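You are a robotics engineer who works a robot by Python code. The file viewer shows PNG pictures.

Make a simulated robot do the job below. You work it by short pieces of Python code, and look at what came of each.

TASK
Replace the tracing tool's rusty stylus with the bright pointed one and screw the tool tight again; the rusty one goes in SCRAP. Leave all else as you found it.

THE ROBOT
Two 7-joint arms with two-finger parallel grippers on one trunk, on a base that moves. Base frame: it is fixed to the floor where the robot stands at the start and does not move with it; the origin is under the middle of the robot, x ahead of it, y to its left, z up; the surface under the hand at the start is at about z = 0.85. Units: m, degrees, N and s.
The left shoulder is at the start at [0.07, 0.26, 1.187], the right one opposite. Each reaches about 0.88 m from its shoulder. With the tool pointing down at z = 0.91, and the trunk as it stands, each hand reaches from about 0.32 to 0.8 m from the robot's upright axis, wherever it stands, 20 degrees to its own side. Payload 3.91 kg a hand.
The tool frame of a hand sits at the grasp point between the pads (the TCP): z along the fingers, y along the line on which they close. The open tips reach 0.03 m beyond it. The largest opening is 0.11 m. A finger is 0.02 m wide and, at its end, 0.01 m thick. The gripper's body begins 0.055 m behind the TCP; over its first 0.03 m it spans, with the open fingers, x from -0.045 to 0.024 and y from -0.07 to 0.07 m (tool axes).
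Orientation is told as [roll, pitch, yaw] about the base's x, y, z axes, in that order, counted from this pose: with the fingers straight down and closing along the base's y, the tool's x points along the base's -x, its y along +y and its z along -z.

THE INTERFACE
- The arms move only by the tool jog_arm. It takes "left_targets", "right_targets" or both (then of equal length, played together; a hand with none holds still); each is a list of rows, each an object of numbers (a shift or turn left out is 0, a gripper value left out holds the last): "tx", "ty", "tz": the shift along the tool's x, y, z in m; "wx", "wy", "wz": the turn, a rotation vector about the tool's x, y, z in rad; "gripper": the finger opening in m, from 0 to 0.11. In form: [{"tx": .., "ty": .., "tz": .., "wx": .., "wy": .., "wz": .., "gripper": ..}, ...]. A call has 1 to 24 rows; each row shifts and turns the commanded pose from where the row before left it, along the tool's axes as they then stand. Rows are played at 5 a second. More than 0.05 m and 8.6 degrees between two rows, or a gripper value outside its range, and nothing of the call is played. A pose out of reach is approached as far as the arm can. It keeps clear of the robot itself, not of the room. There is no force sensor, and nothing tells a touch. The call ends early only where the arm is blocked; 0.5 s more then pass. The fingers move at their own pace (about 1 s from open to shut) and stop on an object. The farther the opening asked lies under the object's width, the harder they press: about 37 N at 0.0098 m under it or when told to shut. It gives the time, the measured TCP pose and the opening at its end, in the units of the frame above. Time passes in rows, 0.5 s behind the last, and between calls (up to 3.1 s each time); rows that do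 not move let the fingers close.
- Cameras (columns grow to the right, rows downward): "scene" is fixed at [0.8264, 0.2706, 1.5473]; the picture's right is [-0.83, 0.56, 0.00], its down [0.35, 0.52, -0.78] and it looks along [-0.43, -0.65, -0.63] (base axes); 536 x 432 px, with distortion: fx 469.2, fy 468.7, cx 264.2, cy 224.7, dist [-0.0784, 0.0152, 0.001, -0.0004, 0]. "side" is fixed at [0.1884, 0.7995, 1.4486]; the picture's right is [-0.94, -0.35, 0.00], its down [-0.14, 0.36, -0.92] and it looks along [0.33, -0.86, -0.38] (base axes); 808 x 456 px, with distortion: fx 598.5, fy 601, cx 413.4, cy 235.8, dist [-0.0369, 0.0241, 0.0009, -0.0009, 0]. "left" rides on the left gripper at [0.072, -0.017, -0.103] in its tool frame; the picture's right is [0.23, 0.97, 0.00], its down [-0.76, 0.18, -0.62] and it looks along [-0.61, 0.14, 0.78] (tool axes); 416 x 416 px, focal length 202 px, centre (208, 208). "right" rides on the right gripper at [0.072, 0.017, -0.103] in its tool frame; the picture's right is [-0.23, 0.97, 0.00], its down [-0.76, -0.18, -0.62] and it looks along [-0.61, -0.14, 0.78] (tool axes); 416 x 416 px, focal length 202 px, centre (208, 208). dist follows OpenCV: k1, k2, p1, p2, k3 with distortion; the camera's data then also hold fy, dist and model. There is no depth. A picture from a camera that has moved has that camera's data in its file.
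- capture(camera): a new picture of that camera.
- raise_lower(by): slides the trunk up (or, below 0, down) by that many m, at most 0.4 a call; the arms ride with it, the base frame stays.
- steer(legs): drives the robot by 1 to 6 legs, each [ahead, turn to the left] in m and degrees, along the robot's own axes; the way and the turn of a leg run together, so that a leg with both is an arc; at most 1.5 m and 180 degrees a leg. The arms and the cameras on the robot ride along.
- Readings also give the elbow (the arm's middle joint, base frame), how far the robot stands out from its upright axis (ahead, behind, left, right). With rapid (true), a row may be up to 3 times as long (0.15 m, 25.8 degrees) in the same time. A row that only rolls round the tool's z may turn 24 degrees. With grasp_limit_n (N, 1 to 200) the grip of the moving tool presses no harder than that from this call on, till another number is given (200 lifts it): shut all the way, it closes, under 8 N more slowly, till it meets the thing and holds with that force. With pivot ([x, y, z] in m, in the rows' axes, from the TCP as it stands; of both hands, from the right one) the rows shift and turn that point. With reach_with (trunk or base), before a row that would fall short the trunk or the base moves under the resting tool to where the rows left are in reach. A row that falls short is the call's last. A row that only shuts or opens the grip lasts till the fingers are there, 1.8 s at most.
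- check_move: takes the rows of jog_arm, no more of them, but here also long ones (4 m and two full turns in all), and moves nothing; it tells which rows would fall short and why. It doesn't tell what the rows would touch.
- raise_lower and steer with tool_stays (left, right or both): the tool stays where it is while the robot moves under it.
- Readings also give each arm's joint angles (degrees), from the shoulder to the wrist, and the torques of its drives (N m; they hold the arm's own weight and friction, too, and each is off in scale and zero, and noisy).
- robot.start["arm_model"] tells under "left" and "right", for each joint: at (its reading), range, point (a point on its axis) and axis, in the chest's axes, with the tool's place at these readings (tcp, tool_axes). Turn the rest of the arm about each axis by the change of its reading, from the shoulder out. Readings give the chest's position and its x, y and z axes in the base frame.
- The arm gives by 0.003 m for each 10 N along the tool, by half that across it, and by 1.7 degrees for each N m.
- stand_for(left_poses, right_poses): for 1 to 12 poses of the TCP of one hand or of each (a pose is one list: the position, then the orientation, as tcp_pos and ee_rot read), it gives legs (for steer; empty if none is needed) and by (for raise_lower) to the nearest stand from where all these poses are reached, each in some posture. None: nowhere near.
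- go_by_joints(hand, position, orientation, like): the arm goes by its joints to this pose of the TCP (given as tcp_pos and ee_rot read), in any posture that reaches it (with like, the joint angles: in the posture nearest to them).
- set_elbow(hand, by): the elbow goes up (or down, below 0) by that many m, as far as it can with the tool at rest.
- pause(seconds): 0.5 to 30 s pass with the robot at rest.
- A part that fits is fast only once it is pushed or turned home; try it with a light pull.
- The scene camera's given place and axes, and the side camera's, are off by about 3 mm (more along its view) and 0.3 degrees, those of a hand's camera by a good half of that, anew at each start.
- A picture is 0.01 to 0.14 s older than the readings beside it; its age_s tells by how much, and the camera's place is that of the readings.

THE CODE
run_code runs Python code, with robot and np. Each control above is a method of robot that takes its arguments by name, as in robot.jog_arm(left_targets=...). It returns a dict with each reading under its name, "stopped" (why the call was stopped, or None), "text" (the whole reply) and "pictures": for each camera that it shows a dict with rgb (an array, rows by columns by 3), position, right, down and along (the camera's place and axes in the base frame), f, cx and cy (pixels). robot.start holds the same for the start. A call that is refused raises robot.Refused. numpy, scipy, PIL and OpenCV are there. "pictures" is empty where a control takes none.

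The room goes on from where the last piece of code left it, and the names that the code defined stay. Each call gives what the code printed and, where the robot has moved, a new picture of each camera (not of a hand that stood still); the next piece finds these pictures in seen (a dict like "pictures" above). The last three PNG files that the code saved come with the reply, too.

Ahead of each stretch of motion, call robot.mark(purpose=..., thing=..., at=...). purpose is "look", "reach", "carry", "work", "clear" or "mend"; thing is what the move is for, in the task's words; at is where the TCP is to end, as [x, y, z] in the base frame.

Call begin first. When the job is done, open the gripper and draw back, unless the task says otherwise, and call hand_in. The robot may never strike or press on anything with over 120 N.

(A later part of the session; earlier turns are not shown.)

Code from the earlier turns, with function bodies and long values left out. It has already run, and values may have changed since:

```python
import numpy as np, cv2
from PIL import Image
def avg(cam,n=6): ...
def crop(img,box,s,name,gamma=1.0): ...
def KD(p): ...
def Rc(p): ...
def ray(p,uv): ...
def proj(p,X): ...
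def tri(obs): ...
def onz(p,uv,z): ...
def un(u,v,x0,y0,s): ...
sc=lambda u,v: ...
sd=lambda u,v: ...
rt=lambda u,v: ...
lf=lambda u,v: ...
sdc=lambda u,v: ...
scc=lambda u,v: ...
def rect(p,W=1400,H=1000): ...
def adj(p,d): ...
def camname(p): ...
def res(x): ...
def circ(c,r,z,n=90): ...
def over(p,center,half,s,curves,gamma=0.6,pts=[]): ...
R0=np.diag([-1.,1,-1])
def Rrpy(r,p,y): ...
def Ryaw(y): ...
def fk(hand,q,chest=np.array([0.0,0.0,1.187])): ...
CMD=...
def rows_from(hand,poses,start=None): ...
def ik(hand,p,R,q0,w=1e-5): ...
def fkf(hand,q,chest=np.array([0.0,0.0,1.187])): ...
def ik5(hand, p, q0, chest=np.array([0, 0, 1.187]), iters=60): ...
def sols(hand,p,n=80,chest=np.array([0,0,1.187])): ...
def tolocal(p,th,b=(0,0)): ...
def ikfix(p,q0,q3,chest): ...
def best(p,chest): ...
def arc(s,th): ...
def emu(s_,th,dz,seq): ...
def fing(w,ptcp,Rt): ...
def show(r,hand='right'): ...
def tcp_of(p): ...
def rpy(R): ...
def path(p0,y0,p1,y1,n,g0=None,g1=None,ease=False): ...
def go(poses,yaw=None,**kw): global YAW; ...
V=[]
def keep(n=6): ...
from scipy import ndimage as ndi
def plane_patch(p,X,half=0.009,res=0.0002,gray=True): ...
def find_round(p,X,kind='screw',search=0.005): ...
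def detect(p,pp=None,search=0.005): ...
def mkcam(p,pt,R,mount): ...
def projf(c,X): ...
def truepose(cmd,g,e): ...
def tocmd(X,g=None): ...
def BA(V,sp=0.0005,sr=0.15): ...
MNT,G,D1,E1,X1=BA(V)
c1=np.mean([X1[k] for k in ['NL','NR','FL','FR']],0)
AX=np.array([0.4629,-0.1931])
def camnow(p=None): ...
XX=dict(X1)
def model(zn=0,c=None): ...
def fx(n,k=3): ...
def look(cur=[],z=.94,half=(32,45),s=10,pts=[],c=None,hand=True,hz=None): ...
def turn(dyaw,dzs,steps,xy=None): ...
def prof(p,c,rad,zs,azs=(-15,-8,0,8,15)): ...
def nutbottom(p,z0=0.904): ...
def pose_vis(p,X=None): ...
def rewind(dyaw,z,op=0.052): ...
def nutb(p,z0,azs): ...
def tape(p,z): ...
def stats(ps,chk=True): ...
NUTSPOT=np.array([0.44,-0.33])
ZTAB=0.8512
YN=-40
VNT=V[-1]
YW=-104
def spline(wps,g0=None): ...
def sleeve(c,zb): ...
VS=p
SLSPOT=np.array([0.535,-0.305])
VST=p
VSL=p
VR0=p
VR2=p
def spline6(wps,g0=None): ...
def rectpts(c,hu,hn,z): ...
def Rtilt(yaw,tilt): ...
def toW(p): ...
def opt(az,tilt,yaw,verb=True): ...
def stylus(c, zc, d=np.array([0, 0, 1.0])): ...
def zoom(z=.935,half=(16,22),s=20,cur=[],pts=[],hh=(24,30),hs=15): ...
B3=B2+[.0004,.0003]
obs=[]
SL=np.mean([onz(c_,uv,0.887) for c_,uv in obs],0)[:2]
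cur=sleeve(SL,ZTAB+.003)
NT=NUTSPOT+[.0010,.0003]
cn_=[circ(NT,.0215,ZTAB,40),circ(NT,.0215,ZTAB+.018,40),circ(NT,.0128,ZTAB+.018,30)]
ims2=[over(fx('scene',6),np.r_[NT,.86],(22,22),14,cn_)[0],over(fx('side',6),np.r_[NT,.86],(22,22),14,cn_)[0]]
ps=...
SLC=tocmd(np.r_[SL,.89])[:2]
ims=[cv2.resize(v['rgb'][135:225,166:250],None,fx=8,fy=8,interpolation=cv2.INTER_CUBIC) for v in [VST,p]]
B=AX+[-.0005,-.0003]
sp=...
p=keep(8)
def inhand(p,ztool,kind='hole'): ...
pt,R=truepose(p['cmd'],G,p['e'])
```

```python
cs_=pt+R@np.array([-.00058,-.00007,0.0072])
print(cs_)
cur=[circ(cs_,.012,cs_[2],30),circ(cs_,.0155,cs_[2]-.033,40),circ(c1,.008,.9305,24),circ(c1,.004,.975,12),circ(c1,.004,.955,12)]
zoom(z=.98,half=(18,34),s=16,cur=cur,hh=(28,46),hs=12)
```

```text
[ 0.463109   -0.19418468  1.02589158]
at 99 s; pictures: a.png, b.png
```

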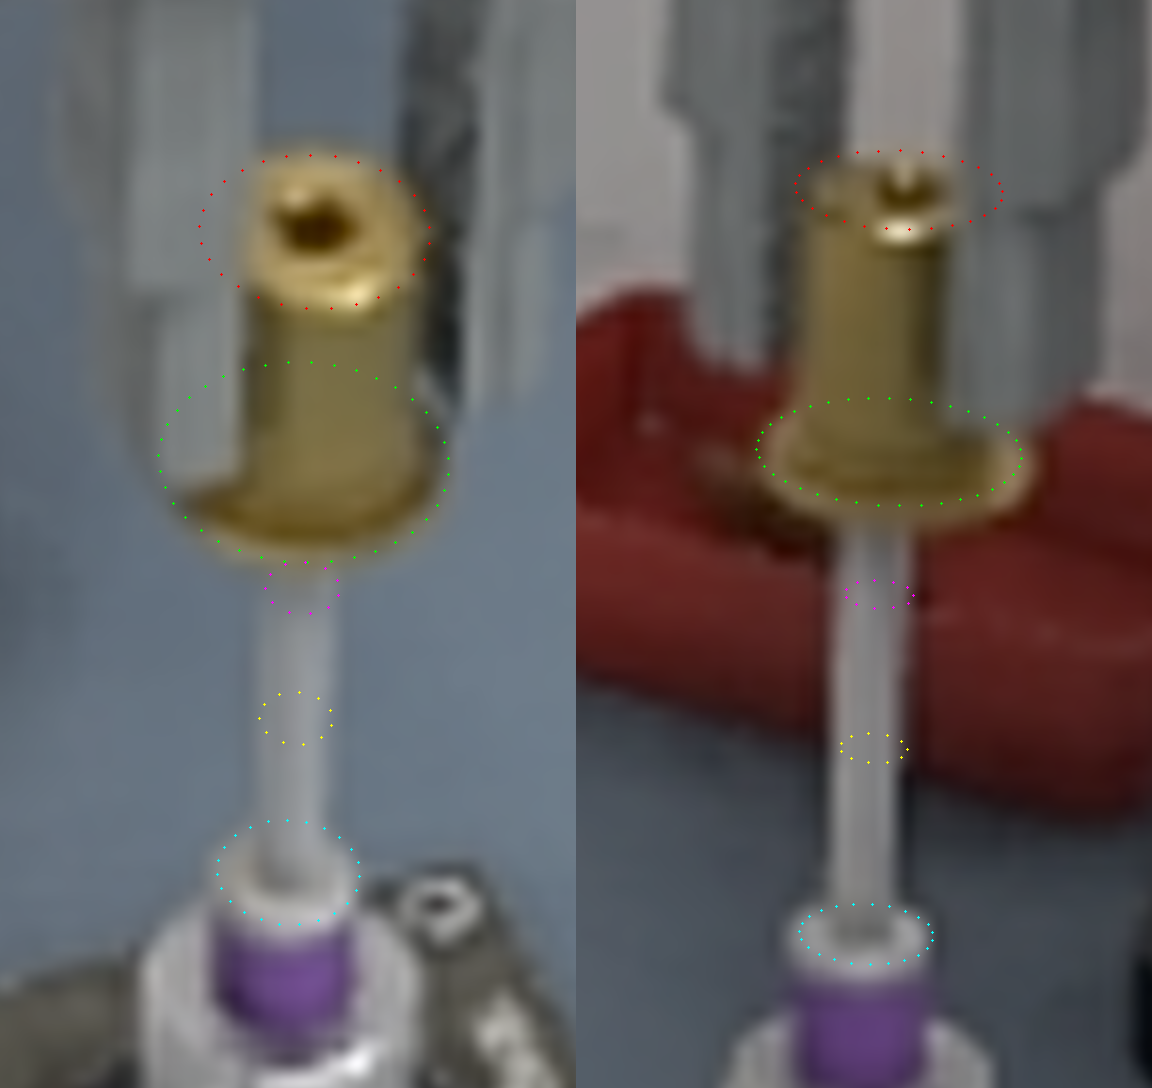

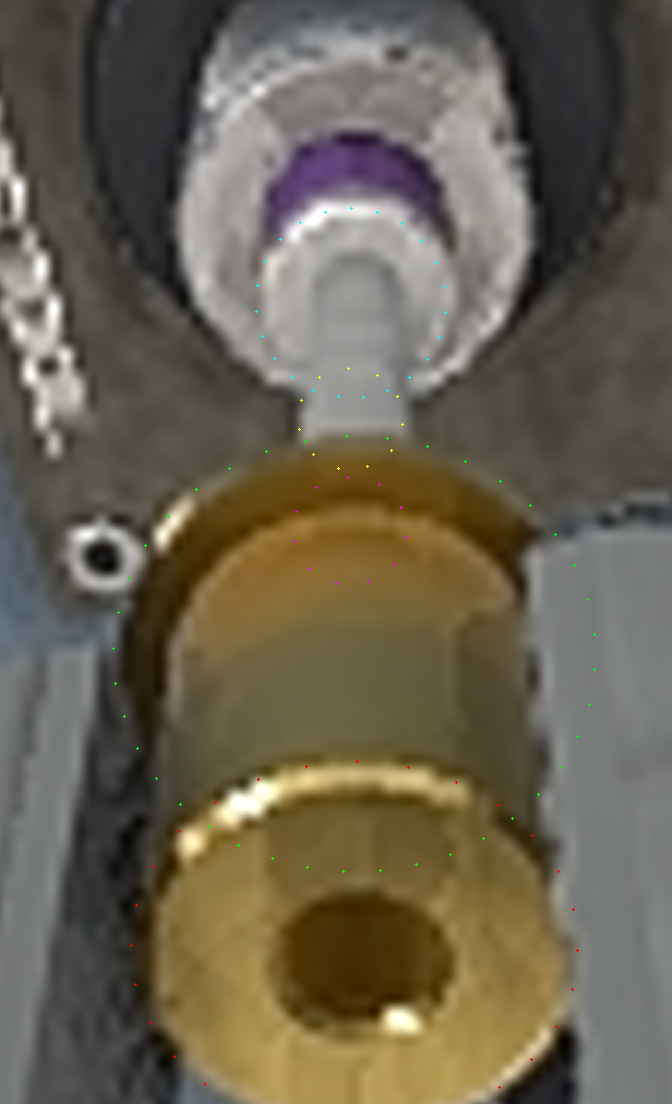

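```python
B=CMD['right'][0][:2]+[.0006,.0013]
ps=[(np.r_[B,z],Ryaw(YW),None) for z in [1.031,1.026,1.02,1.014,1.008,1.001,.993,.986,.981,.979]]
r=go(ps)
p=keep(8);pose_vis(p)
pt,R=truepose(p['cmd'],G,p['e']);cs_=pt+R@np.array([-.00058,-.00007,0.0072]);print('true tcp',pt,'sleeve',cs_)
cur=[circ(cs_,.012,cs_[2],30),circ(cs_,.0155,cs_[2]-.033,40),circ(c1,.008,.9305,24),circ(c1,.016,.9135,40)]
zoom(z=.955,half=(18,34),s=16,cur=cur,hh=(28,46),hs=12,pts=[XX['tip']])
```

```text
stopped None t 101.7
  right_tcp_pos [0.464, -0.1903, 0.9767]
  right_ee_rot [0.2, 0.0, -103.8]
  right_width 0.0234
  right_joint angles [119.3, -8.3, 113.6, 132.1, 57.1, 9.5, -73.8]
  right_joint torques [16.74, -1.15, -4.81, -1.23, 0.3, -0.24, -0.02]
  right_elbow [0.3898, -0.001, 1.3608]
  base [-0.0799, -0.0233, 32.9] chest [-0.0779, -0.0227, 1.1868]
  cmd [ 0.463  -0.1921  0.979 ] [   0.    0. -104.] meas-cmd mm [ 1.   1.8 -2.3]
   ["right joints allow a turn about the tool's z of: [240.0, -90.0]"]
NL 0.74 [-0.6 -1.7]; NR 0.18 [-3.   2.6]; FL 0.81 [ 0.5 -1.9]; FR 0.86 [-0.2 -3. ]; hole 0.82 [ 1.1 -1.4]; rackh1 0.86 [ 1.1 -1.9]; 
 visual pose err [-0.27  1.37 -2.45] [ 0.02 -0.06 -0.11] cost 6.5
true tcp [ 0.46309314 -0.19048496  0.97697019] sleeve [ 0.46289429 -0.19103346  0.96977012]
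at 102 s; pictures: scene, right, side, a.png, b.png
```

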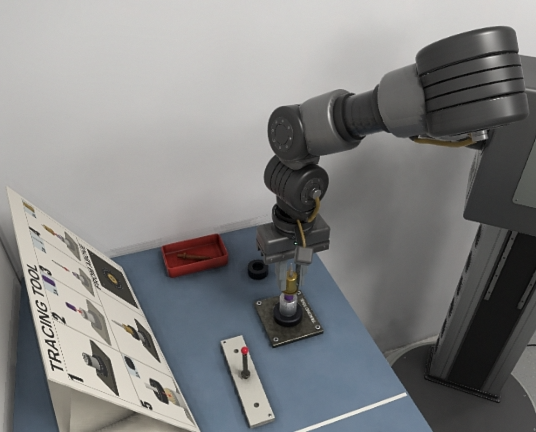

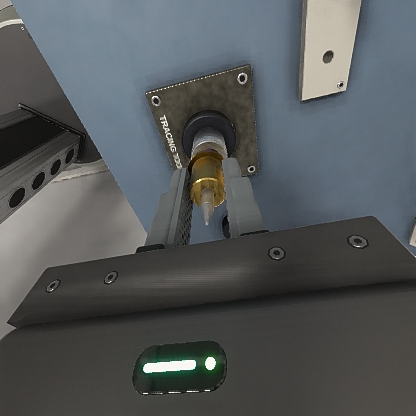

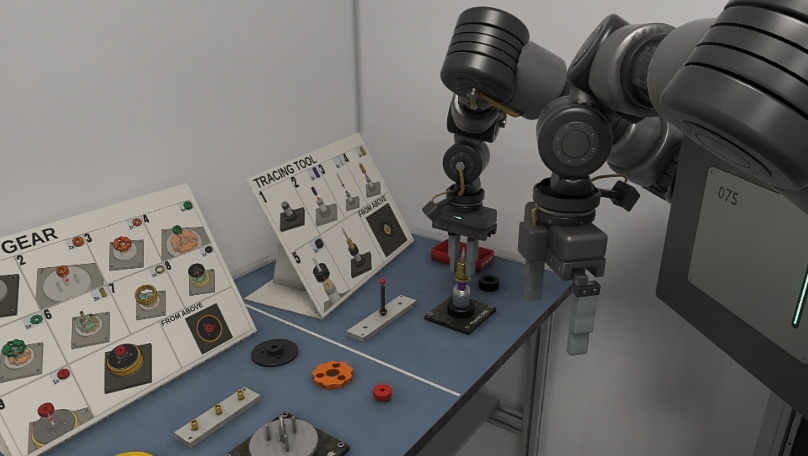

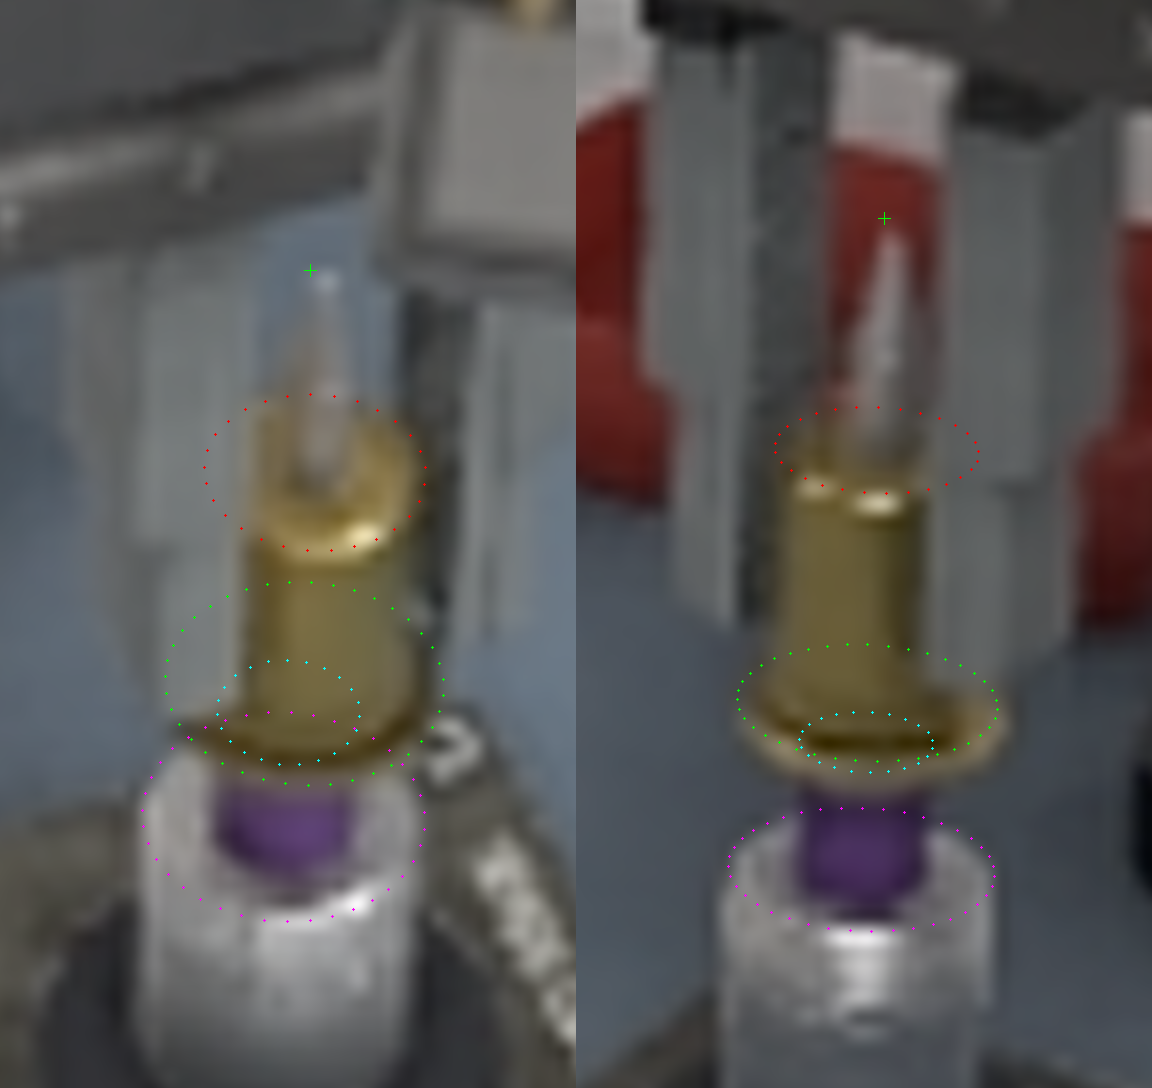

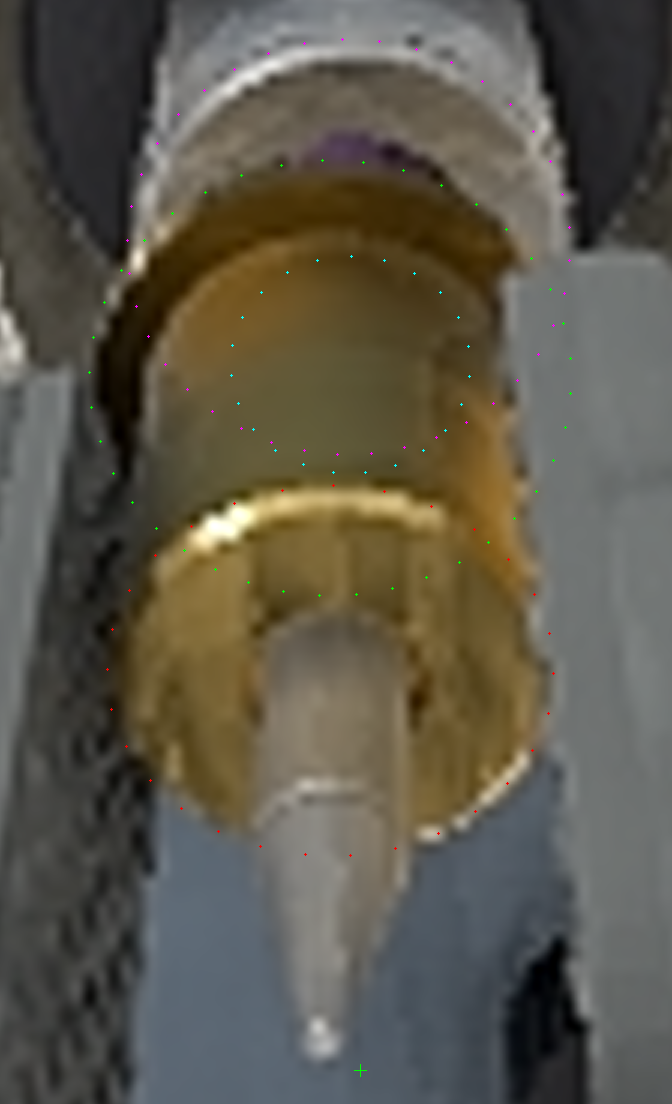

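```python
B=CMD['right'][0][:2]+[.0005,-.0017]
ps=[(np.r_[B,z],Ryaw(YW),None) for z in [.9785,.977,.975,.973,.971,.9695]]
r=go(ps)
p=keep(8);pose_vis(p)
pt,R=truepose(p['cmd'],G,p['e']);cs_=pt+R@np.array([-.00058,-.00007,0.0072]);print('true tcp',pt,'sleeve',cs_)
cur=[circ(cs_,.012,cs_[2],30),circ(cs_,.0155,cs_[2]-.0355,40),circ(c1,.016,.913,40)]
zoom(z=.955,half=(18,34),s=16,cur=cur,hh=(28,52),hs=11,pts=[XX['tip']])
```

```text
stopped None t 103.2
  right_tcp_pos [0.465, -0.1919, 0.9673]
  right_ee_rot [0.2, 0.0, -103.8]
  right_width 0.0234
  right_joint angles [118.3, -7.5, 113.9, 131.8, 57.1, 8.4, -74.1]
  right_joint torques [17.16, -0.03, -4.68, -1.74, 0.17, -0.26, 0.0]
  right_elbow [0.3949, -0.0005, 1.3569]
  base [-0.0799, -0.0233, 32.9] chest [-0.0779, -0.0226, 1.1868]
  cmd [ 0.4635 -0.1938  0.9695] [   0.    0. -104.] meas-cmd mm [ 1.5  1.9 -2.2]
   ["right joints allow a turn about the tool's z of: [240.0, -90.0]"]
NL 0.8 [-0.3 -0.5]; NR 0.24 [-1.  3.]; FL 0.79 [-0.2 -0.3]; FR 0.91 [-0.5 -0.7]; hole 0.81 [-0.2  0.2]; rackh1 0.8 [-0.3  0.1]; 
 visual pose err [ 0.09  0.24 -0.18] [ 0.03 -0.06 -0.13] cost 5.6
true tcp [ 0.4639557  -0.19332812  0.96974394] sleeve [ 0.46375622 -0.19387512  0.96254378]
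at 103 s; pictures: scene, right, side, a.png, b.png
```

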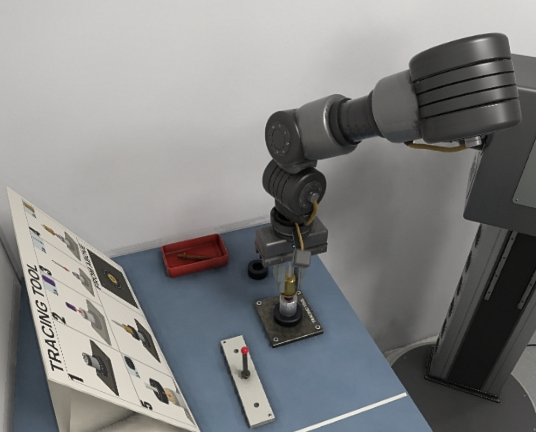

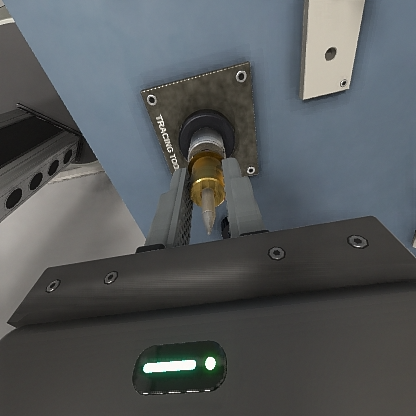

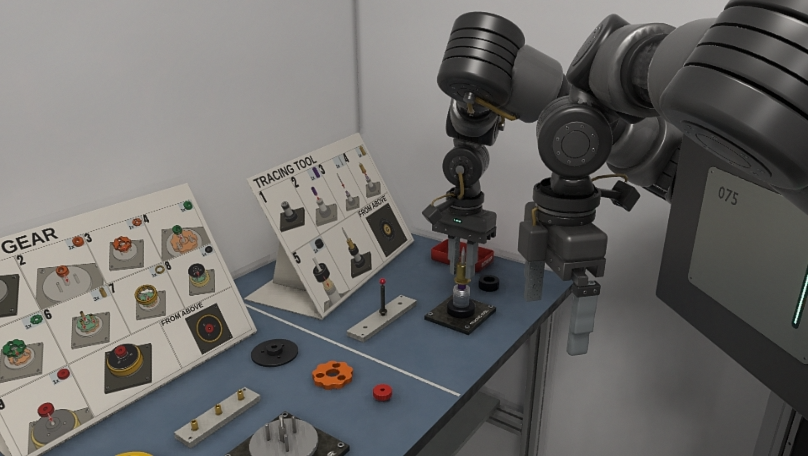

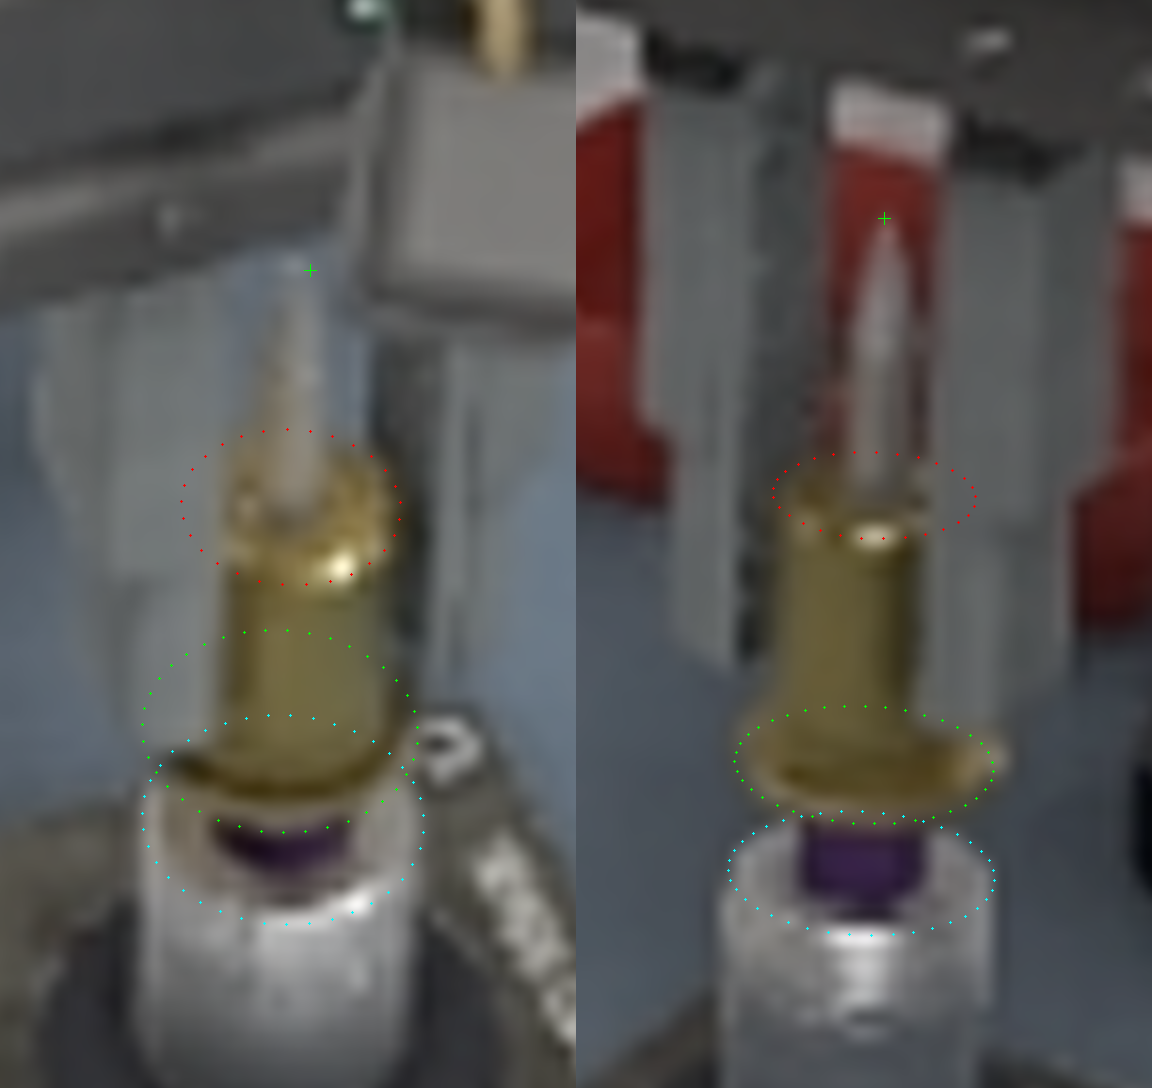

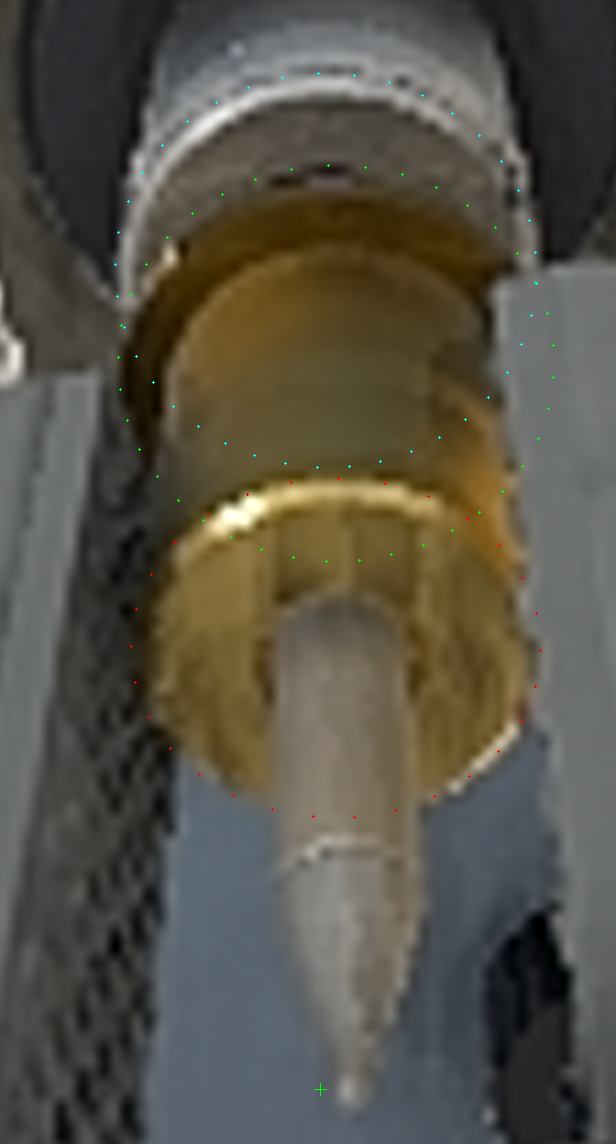

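```python
robot.mark(purpose='work',thing="the tracing tool's brass sleeve",at=[*AX,0.956])
B=CMD['right'][0][:2]+[.0001,.0011]
ps=[(np.r_[B,z],Ryaw(YW),None) for z in [.967,.9635,.960,.9575,.9555,.954]]
r=go(ps)
p=keep(8);pose_vis(p)
pt,R=truepose(p['cmd'],G,p['e']);cs_=pt+R@np.array([-.00058,-.00007,0.0072]);print('true tcp',pt,'sleeve',cs_)
cur=[circ(c1,.012,.9485,30),circ(c1,.0155,.9155,40)]
zoom(z=.945,half=(18,34),s=16,cur=cur,hh=(28,52),hs=11,pts=[XX['tip']])
ims=[cv2.resize(v['rgb'][110:245,170:245],None,fx=7,fy=7,interpolation=cv2.INTER_CUBIC) for v in [VS,p]]
Image.fromarray(np.hstack(ims)).save('b.png')
```

```text
stopped None t 104.6
  right_tcp_pos [0.4662, -0.1926, 0.9557]
  right_ee_rot [0.2, 0.0, -103.8]
  right_width 0.0234
  right_joint angles [116.3, -7.0, 114.9, 131.2, 57.2, 6.4, -73.6]
  right_joint torques [13.86, 0.58, -2.48, -0.58, 0.31, -0.2, -0.05]
  right_elbow [0.4025, -0.0005, 1.3435]
  base [-0.0799, -0.0233, 32.9] chest [-0.0772, -0.0232, 1.1865]
  cmd [ 0.4636 -0.1927  0.954 ] [   0.    0. -104.] meas-cmd mm [2.6 0.1 1.7]
   ["right joints allow a turn about the tool's z of: [240.0, -90.0]"]
NL 0.8 [-0.1  0.2]; NR 0.19 [-2.2  3. ]; FL 0.79 [-1.   0.6]; FR 0.84 [-1.   1.5]; hole 0.84 [-2.1  1.5]; rackh1 0.88 [-2.3  1.8]; 
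 visual pose err [ 0.65 -0.26  2.42] [ 0.03 -0.13 -0.16] cost 6.5
true tcp [ 0.46461889 -0.19274191  0.95684374] sleeve [ 0.46442786 -0.19328967  0.94964341]
at 105 s; pictures: scene, right, side, a.png, b.png
```

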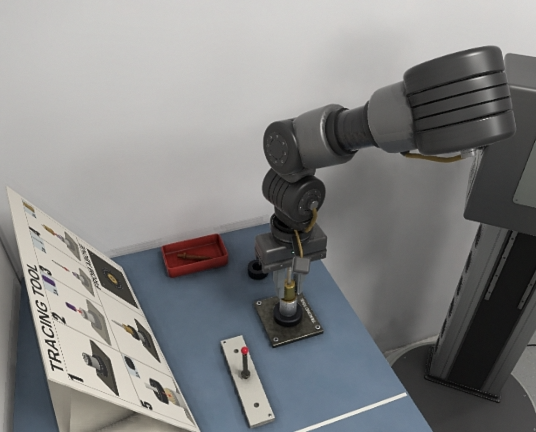

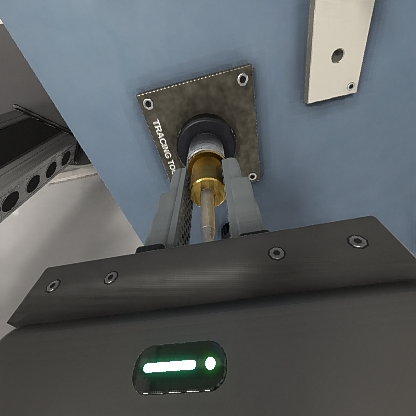

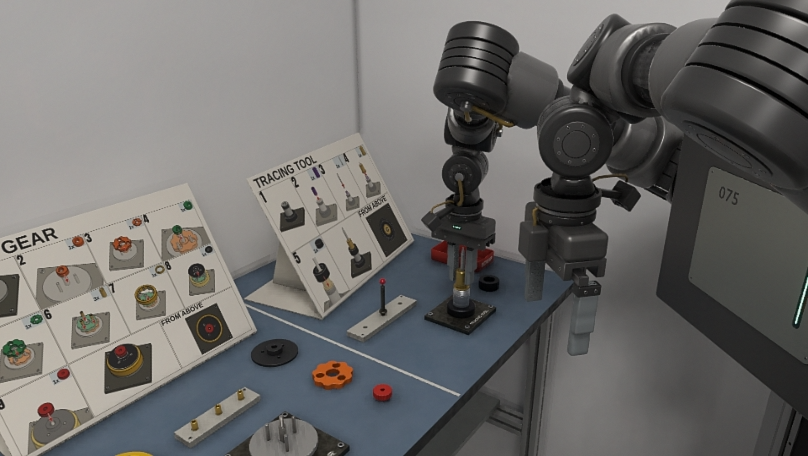

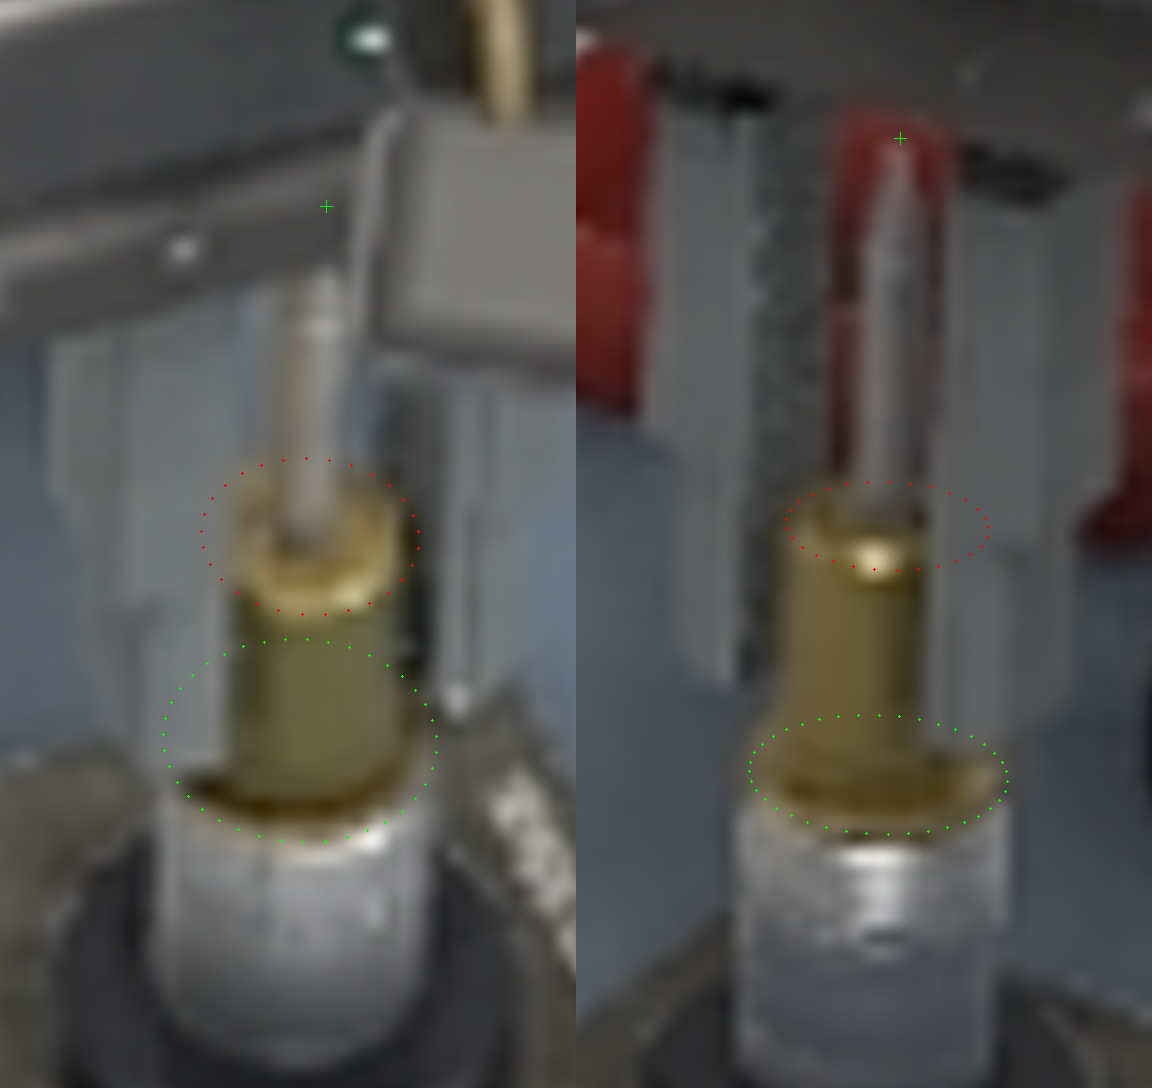

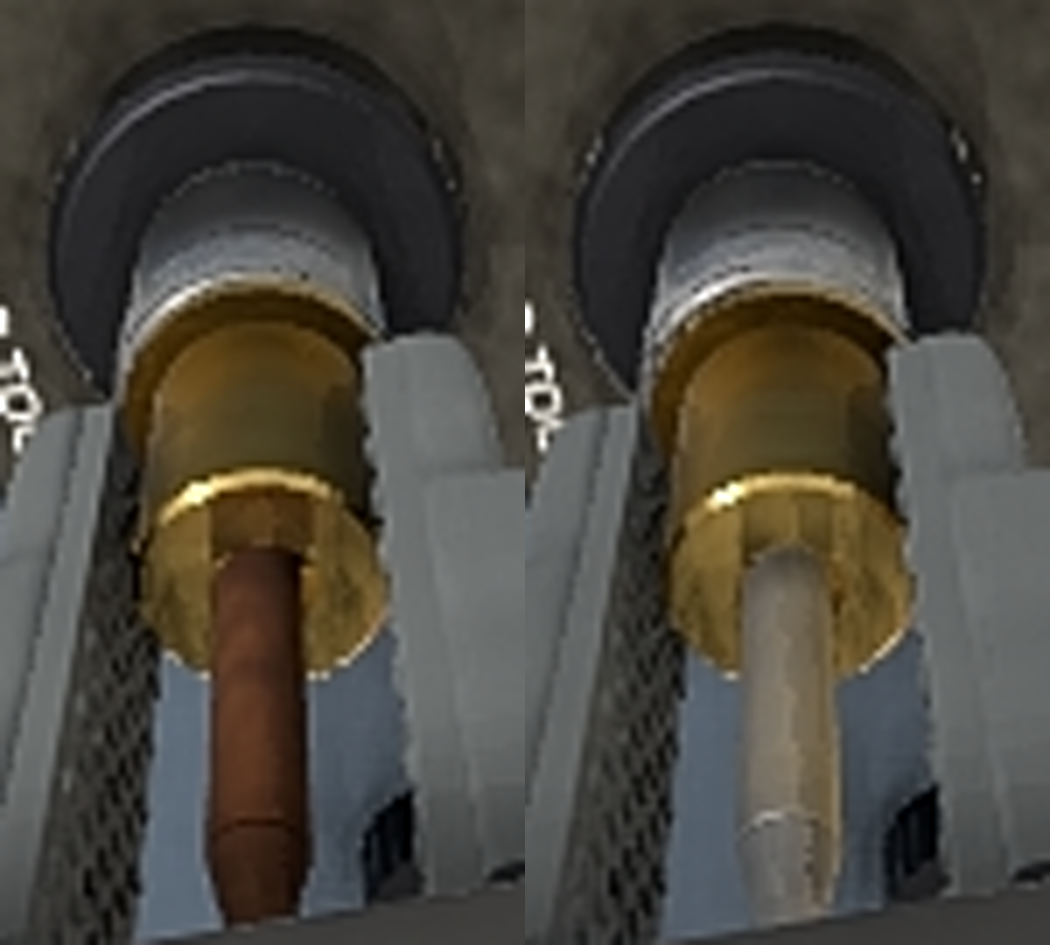

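```python
robot.mark(purpose='clear',thing="the tracing tool's brass sleeve",at=[AX[0]-.009,AX[1]-.04,0.968])
B=CMD['right'][0][:2]+[-.0009,.0001]
ps=[(np.r_[B,.9565],Ryaw(YW),None),(np.r_[B,.9565],Ryaw(YW),None),(np.r_[B,.9565],Ryaw(YW),0.046),(np.r_[B+[-.0015,-.006],.959],Ryaw(YW),0.05),(np.r_[B+[-.005,-.021],.964],Ryaw(YW),0.054),(np.r_[B+[-.009,-.04],.968],Ryaw(YW),0.058)]
r=go(ps)
p=keep(8);pose_vis(p);VSL2=p
cur=[circ(c1,.012,.9485,30),circ(c1,.0155,.9155,40)]
zoom(z=.945,half=(18,34),s=16,cur=cur,hh=(40,48),hs=11,pts=[XX['tip']])
```

```text
stopped None t 106.7
  right_tcp_pos [0.4546, -0.2323, 0.9652]
  right_ee_rot [0.3, 0.0, -103.8]
  right_width 0.0587
  right_joint angles [118.5, -1.7, 111.6, 133.9, 56.0, 7.1, -82.3]
  right_joint torques [15.93, -1.85, -4.3, -1.16, 0.2, -0.22, -0.03]
  right_elbow [0.4141, -0.0345, 1.3578]
  base [-0.0799, -0.0233, 32.9] chest [-0.0769, -0.0239, 1.1875]
  cmd [ 0.4537 -0.2326  0.968 ] [   0.    0. -104.] meas-cmd mm [ 0.9  0.3 -2.8]
   ["right joints allow a turn about the tool's z of: [250.0, -90.0]"]
NL 0.71 [ 0.4 -0.3]; NR 0.9 [-0. -1.]; FL 0.76 [ 1.1 -0.5]; FR 0.9 [ 0.6 -1. ]; rackh1 0.83 [ 1.1 -0.2]; 
 visual pose err [-0.94  0.41 -1.45] [ 0.01 -0.13 -0.09] cost 5.1
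at 107 s; pictures: scene, right, side, a.png, b.png
```

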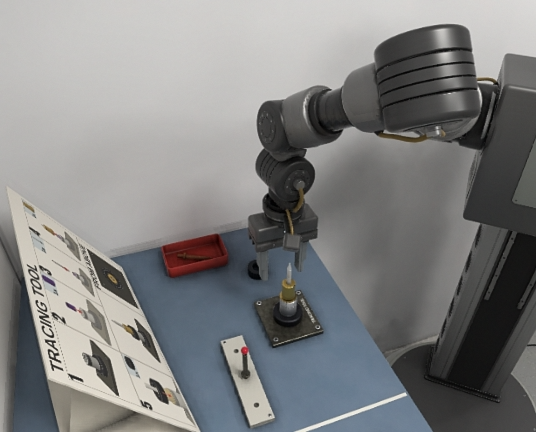

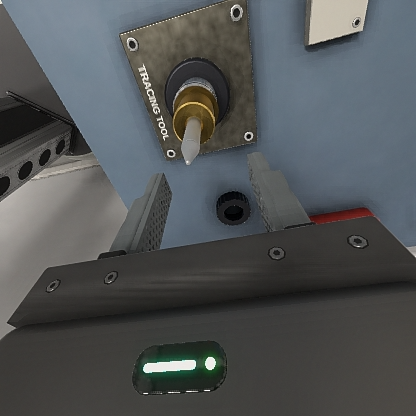

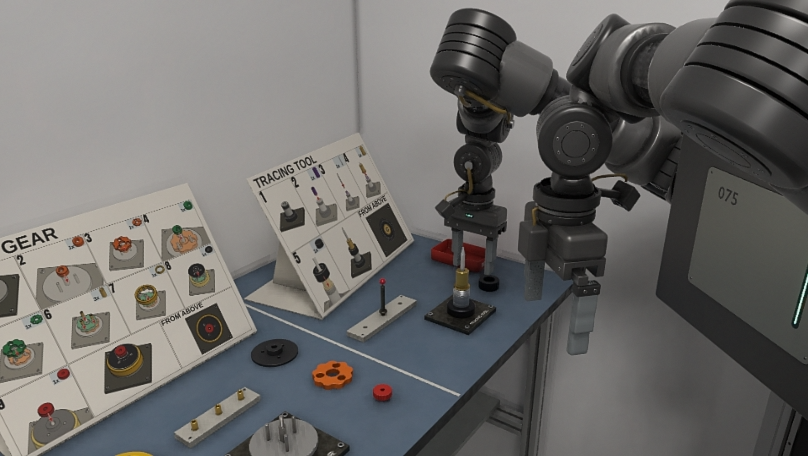

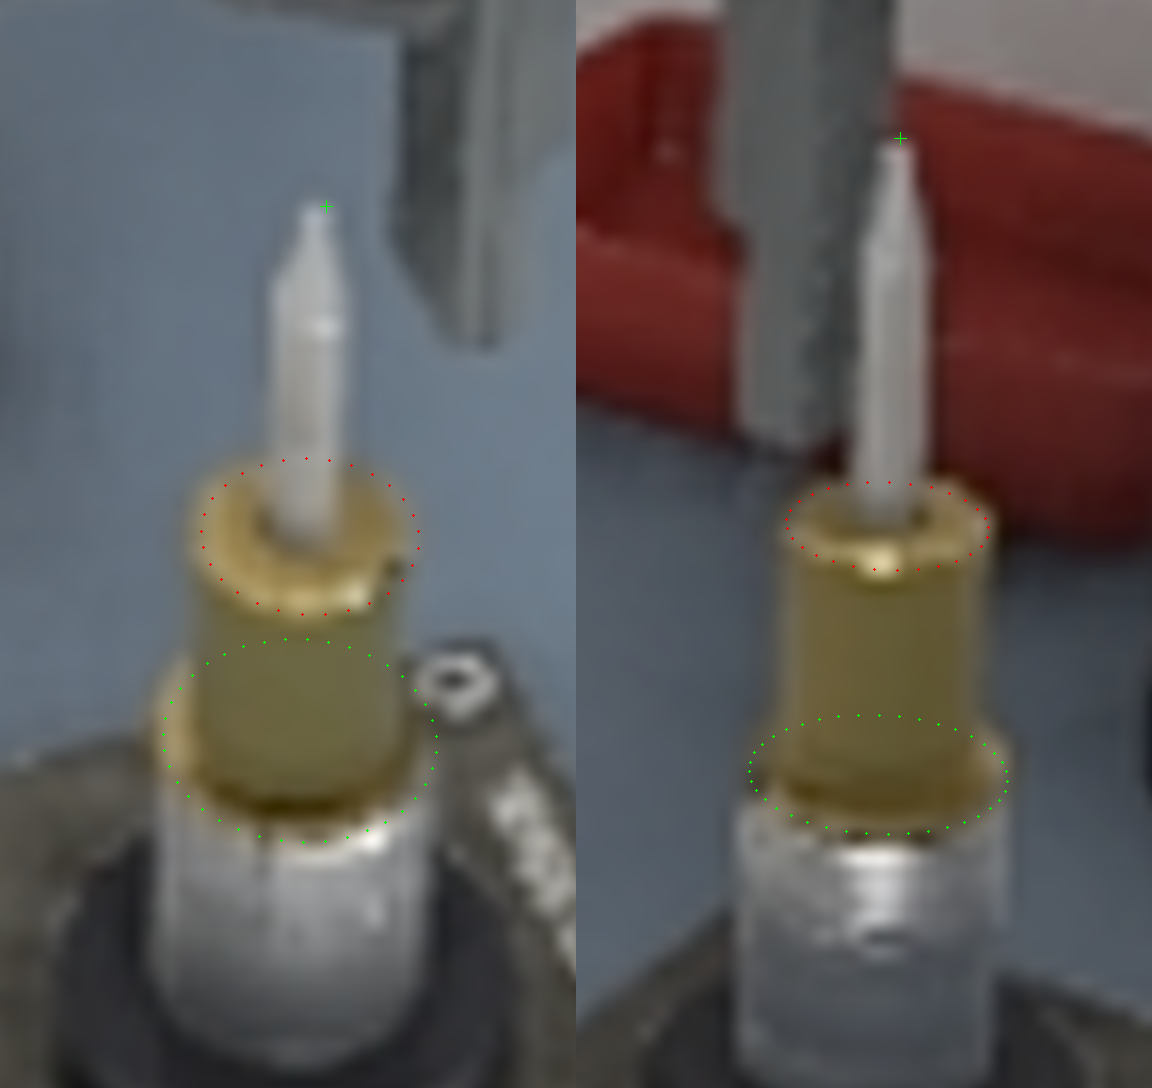

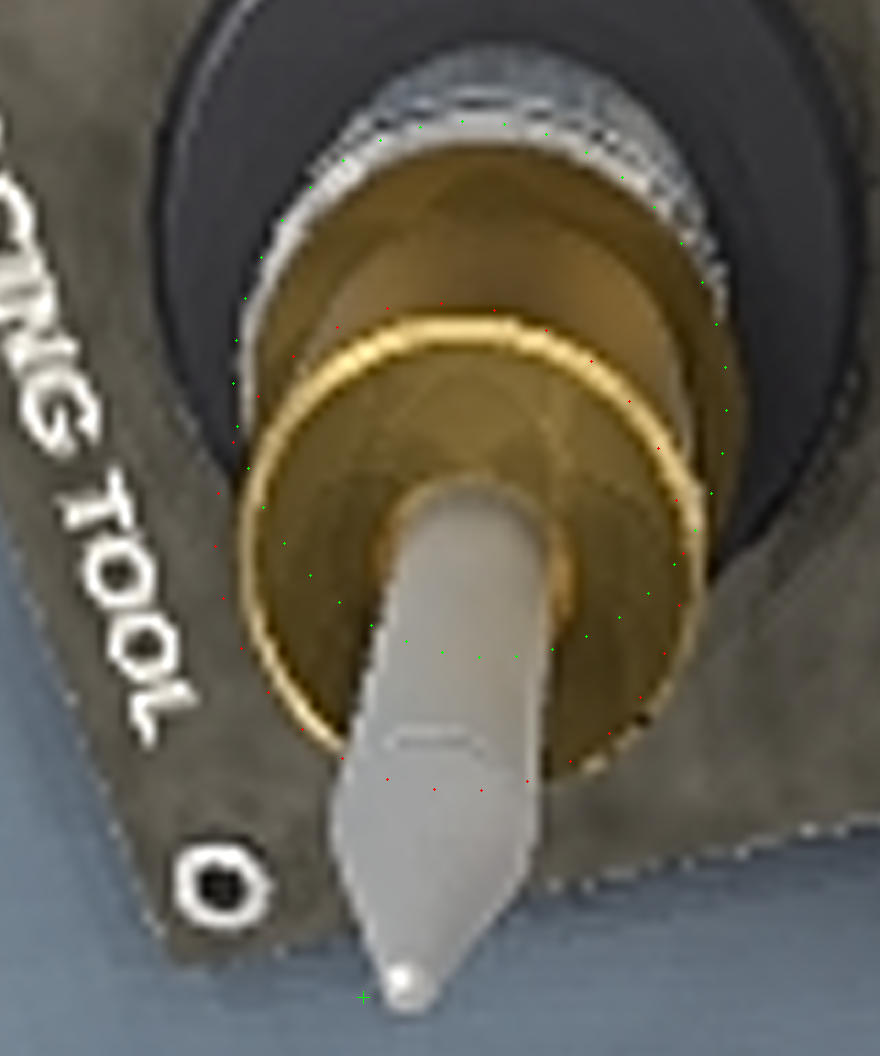

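```python
def fit_ring(cam,X,rads,search=0.004,res=0.0002,dark_in=True):
    # centre of concentric circular edges on a horizontal plane by radial gradient energy
    pa,g=plane_patch(cam,X,max(rads)+search+.003,res)
    pa=ndi.gaussian_filter(pa,1.5); n=len(g)//2; t=np.linspace(0,2*np.pi,72,endpoint=False)
    best_=[]
    for dx in np.arange(-search,search+1e-9,0.0001):
        for dy in np.arange(-search,search+1e-9,0.0001):
            s_=0
            for rd in rads:
                a=ndi.map_coordinates(pa,[n+(dy+(rd+.0006)*np.sin(t))/res,n+(dx+(rd+.0006)*np.cos(t))/res],order=1)
                b=ndi.map_coordinates(pa,[n+(dy+(rd-.0006)*np.sin(t))/res,n+(dx+(rd-.0006)*np.cos(t))/res],order=1)
                s_+=np.sqrt(np.abs(a-b)).mean()
            best_.append((s_,dx,dy))
    s_,dx,dy=max(best_); return np.array(X)+[dx,dy,0],s_
Yn,s_=fit_ring(VSL2['cam'],np.r_[NT,ZTAB+.018],[.0215,.0128],0.003);print(Yn,s_)
NTC=tocmd(np.r_[(Yn[:2]+[.4414,-.3295])/2,.89])[:2];print(NTC)
robot.mark(purpose='reach',thing="the tracing tool's ring nut",at=[*NTC,0.891])
sp=spline([(4,np.r_[NTC+[.003,.022],0.96],-72,0.06),(4,np.r_[NTC,0.912],YN,0.06),(3,np.r_[NTC,0.8912],YN,0.056)])
stats(sp)
r=go(sp,YN)
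p=keep(6);pose_vis(p)
def nut_inhand(p,zt):
    c=mkcam(p,np.array([0,0,1.]),R0,MNT)
    Y,s_=fit_ring(c,np.array([0,0,1-zt]),[.0215,.0128],0.003); return ((R0.T@(Y-[0,0,1]))*1e3).round(2),s_
print(nut_inhand(p,.0215),nut_inhand(VNT,.0205))
ims=[cv2.resize(v['rgb'][130:220,160:256],None,fx=7,fy=7,interpolation=cv2.INTER_CUBIC) for v in [VNT,p]]
Image.fromarray(np.hstack(ims)).save('b.png')
```

```text
[ 0.4408 -0.3302  0.8692] 8.526722
[ 0.44063153 -0.33000903]
n 11 max step 0.0257 max turn 8.0
every row is in reach
stopped None t 109.4
  right_tcp_pos [0.4426, -0.3289, 0.8897]
  right_ee_rot [0.0, 0.2, -39.9]
  right_width 0.0556
  right_joint angles [109.5, 18.1, 114.3, 128.0, 54.8, -2.6, -158.3]
  right_joint torques [15.01, -2.84, -4.59, 0.32, 0.25, -0.09, -0.08]
  right_elbow [0.4829, -0.141, 1.2911]
  base [-0.0799, -0.0233, 32.9] chest [-0.0769, -0.0239, 1.188]
  cmd [ 0.4406 -0.33    0.8912] [  0.   0. -40.] meas-cmd mm [ 2.   1.1 -1.5]
   ["right joints allow a turn about the tool's z of: [330.0, -10.0]"]
FR 0.84 [ 0.6 -0.9]; 
 visual pose err [-0.48  0.97 -0.19] [0.   0.   0.01] cost 0.2
(array([-0.7, -0.6, 21.5]), np.float32(7.574068)) (array([ 0.1, -0. , 20.5]), np.float32(8.635246))
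at 109 s; pictures: scene, right, side, b.png
```

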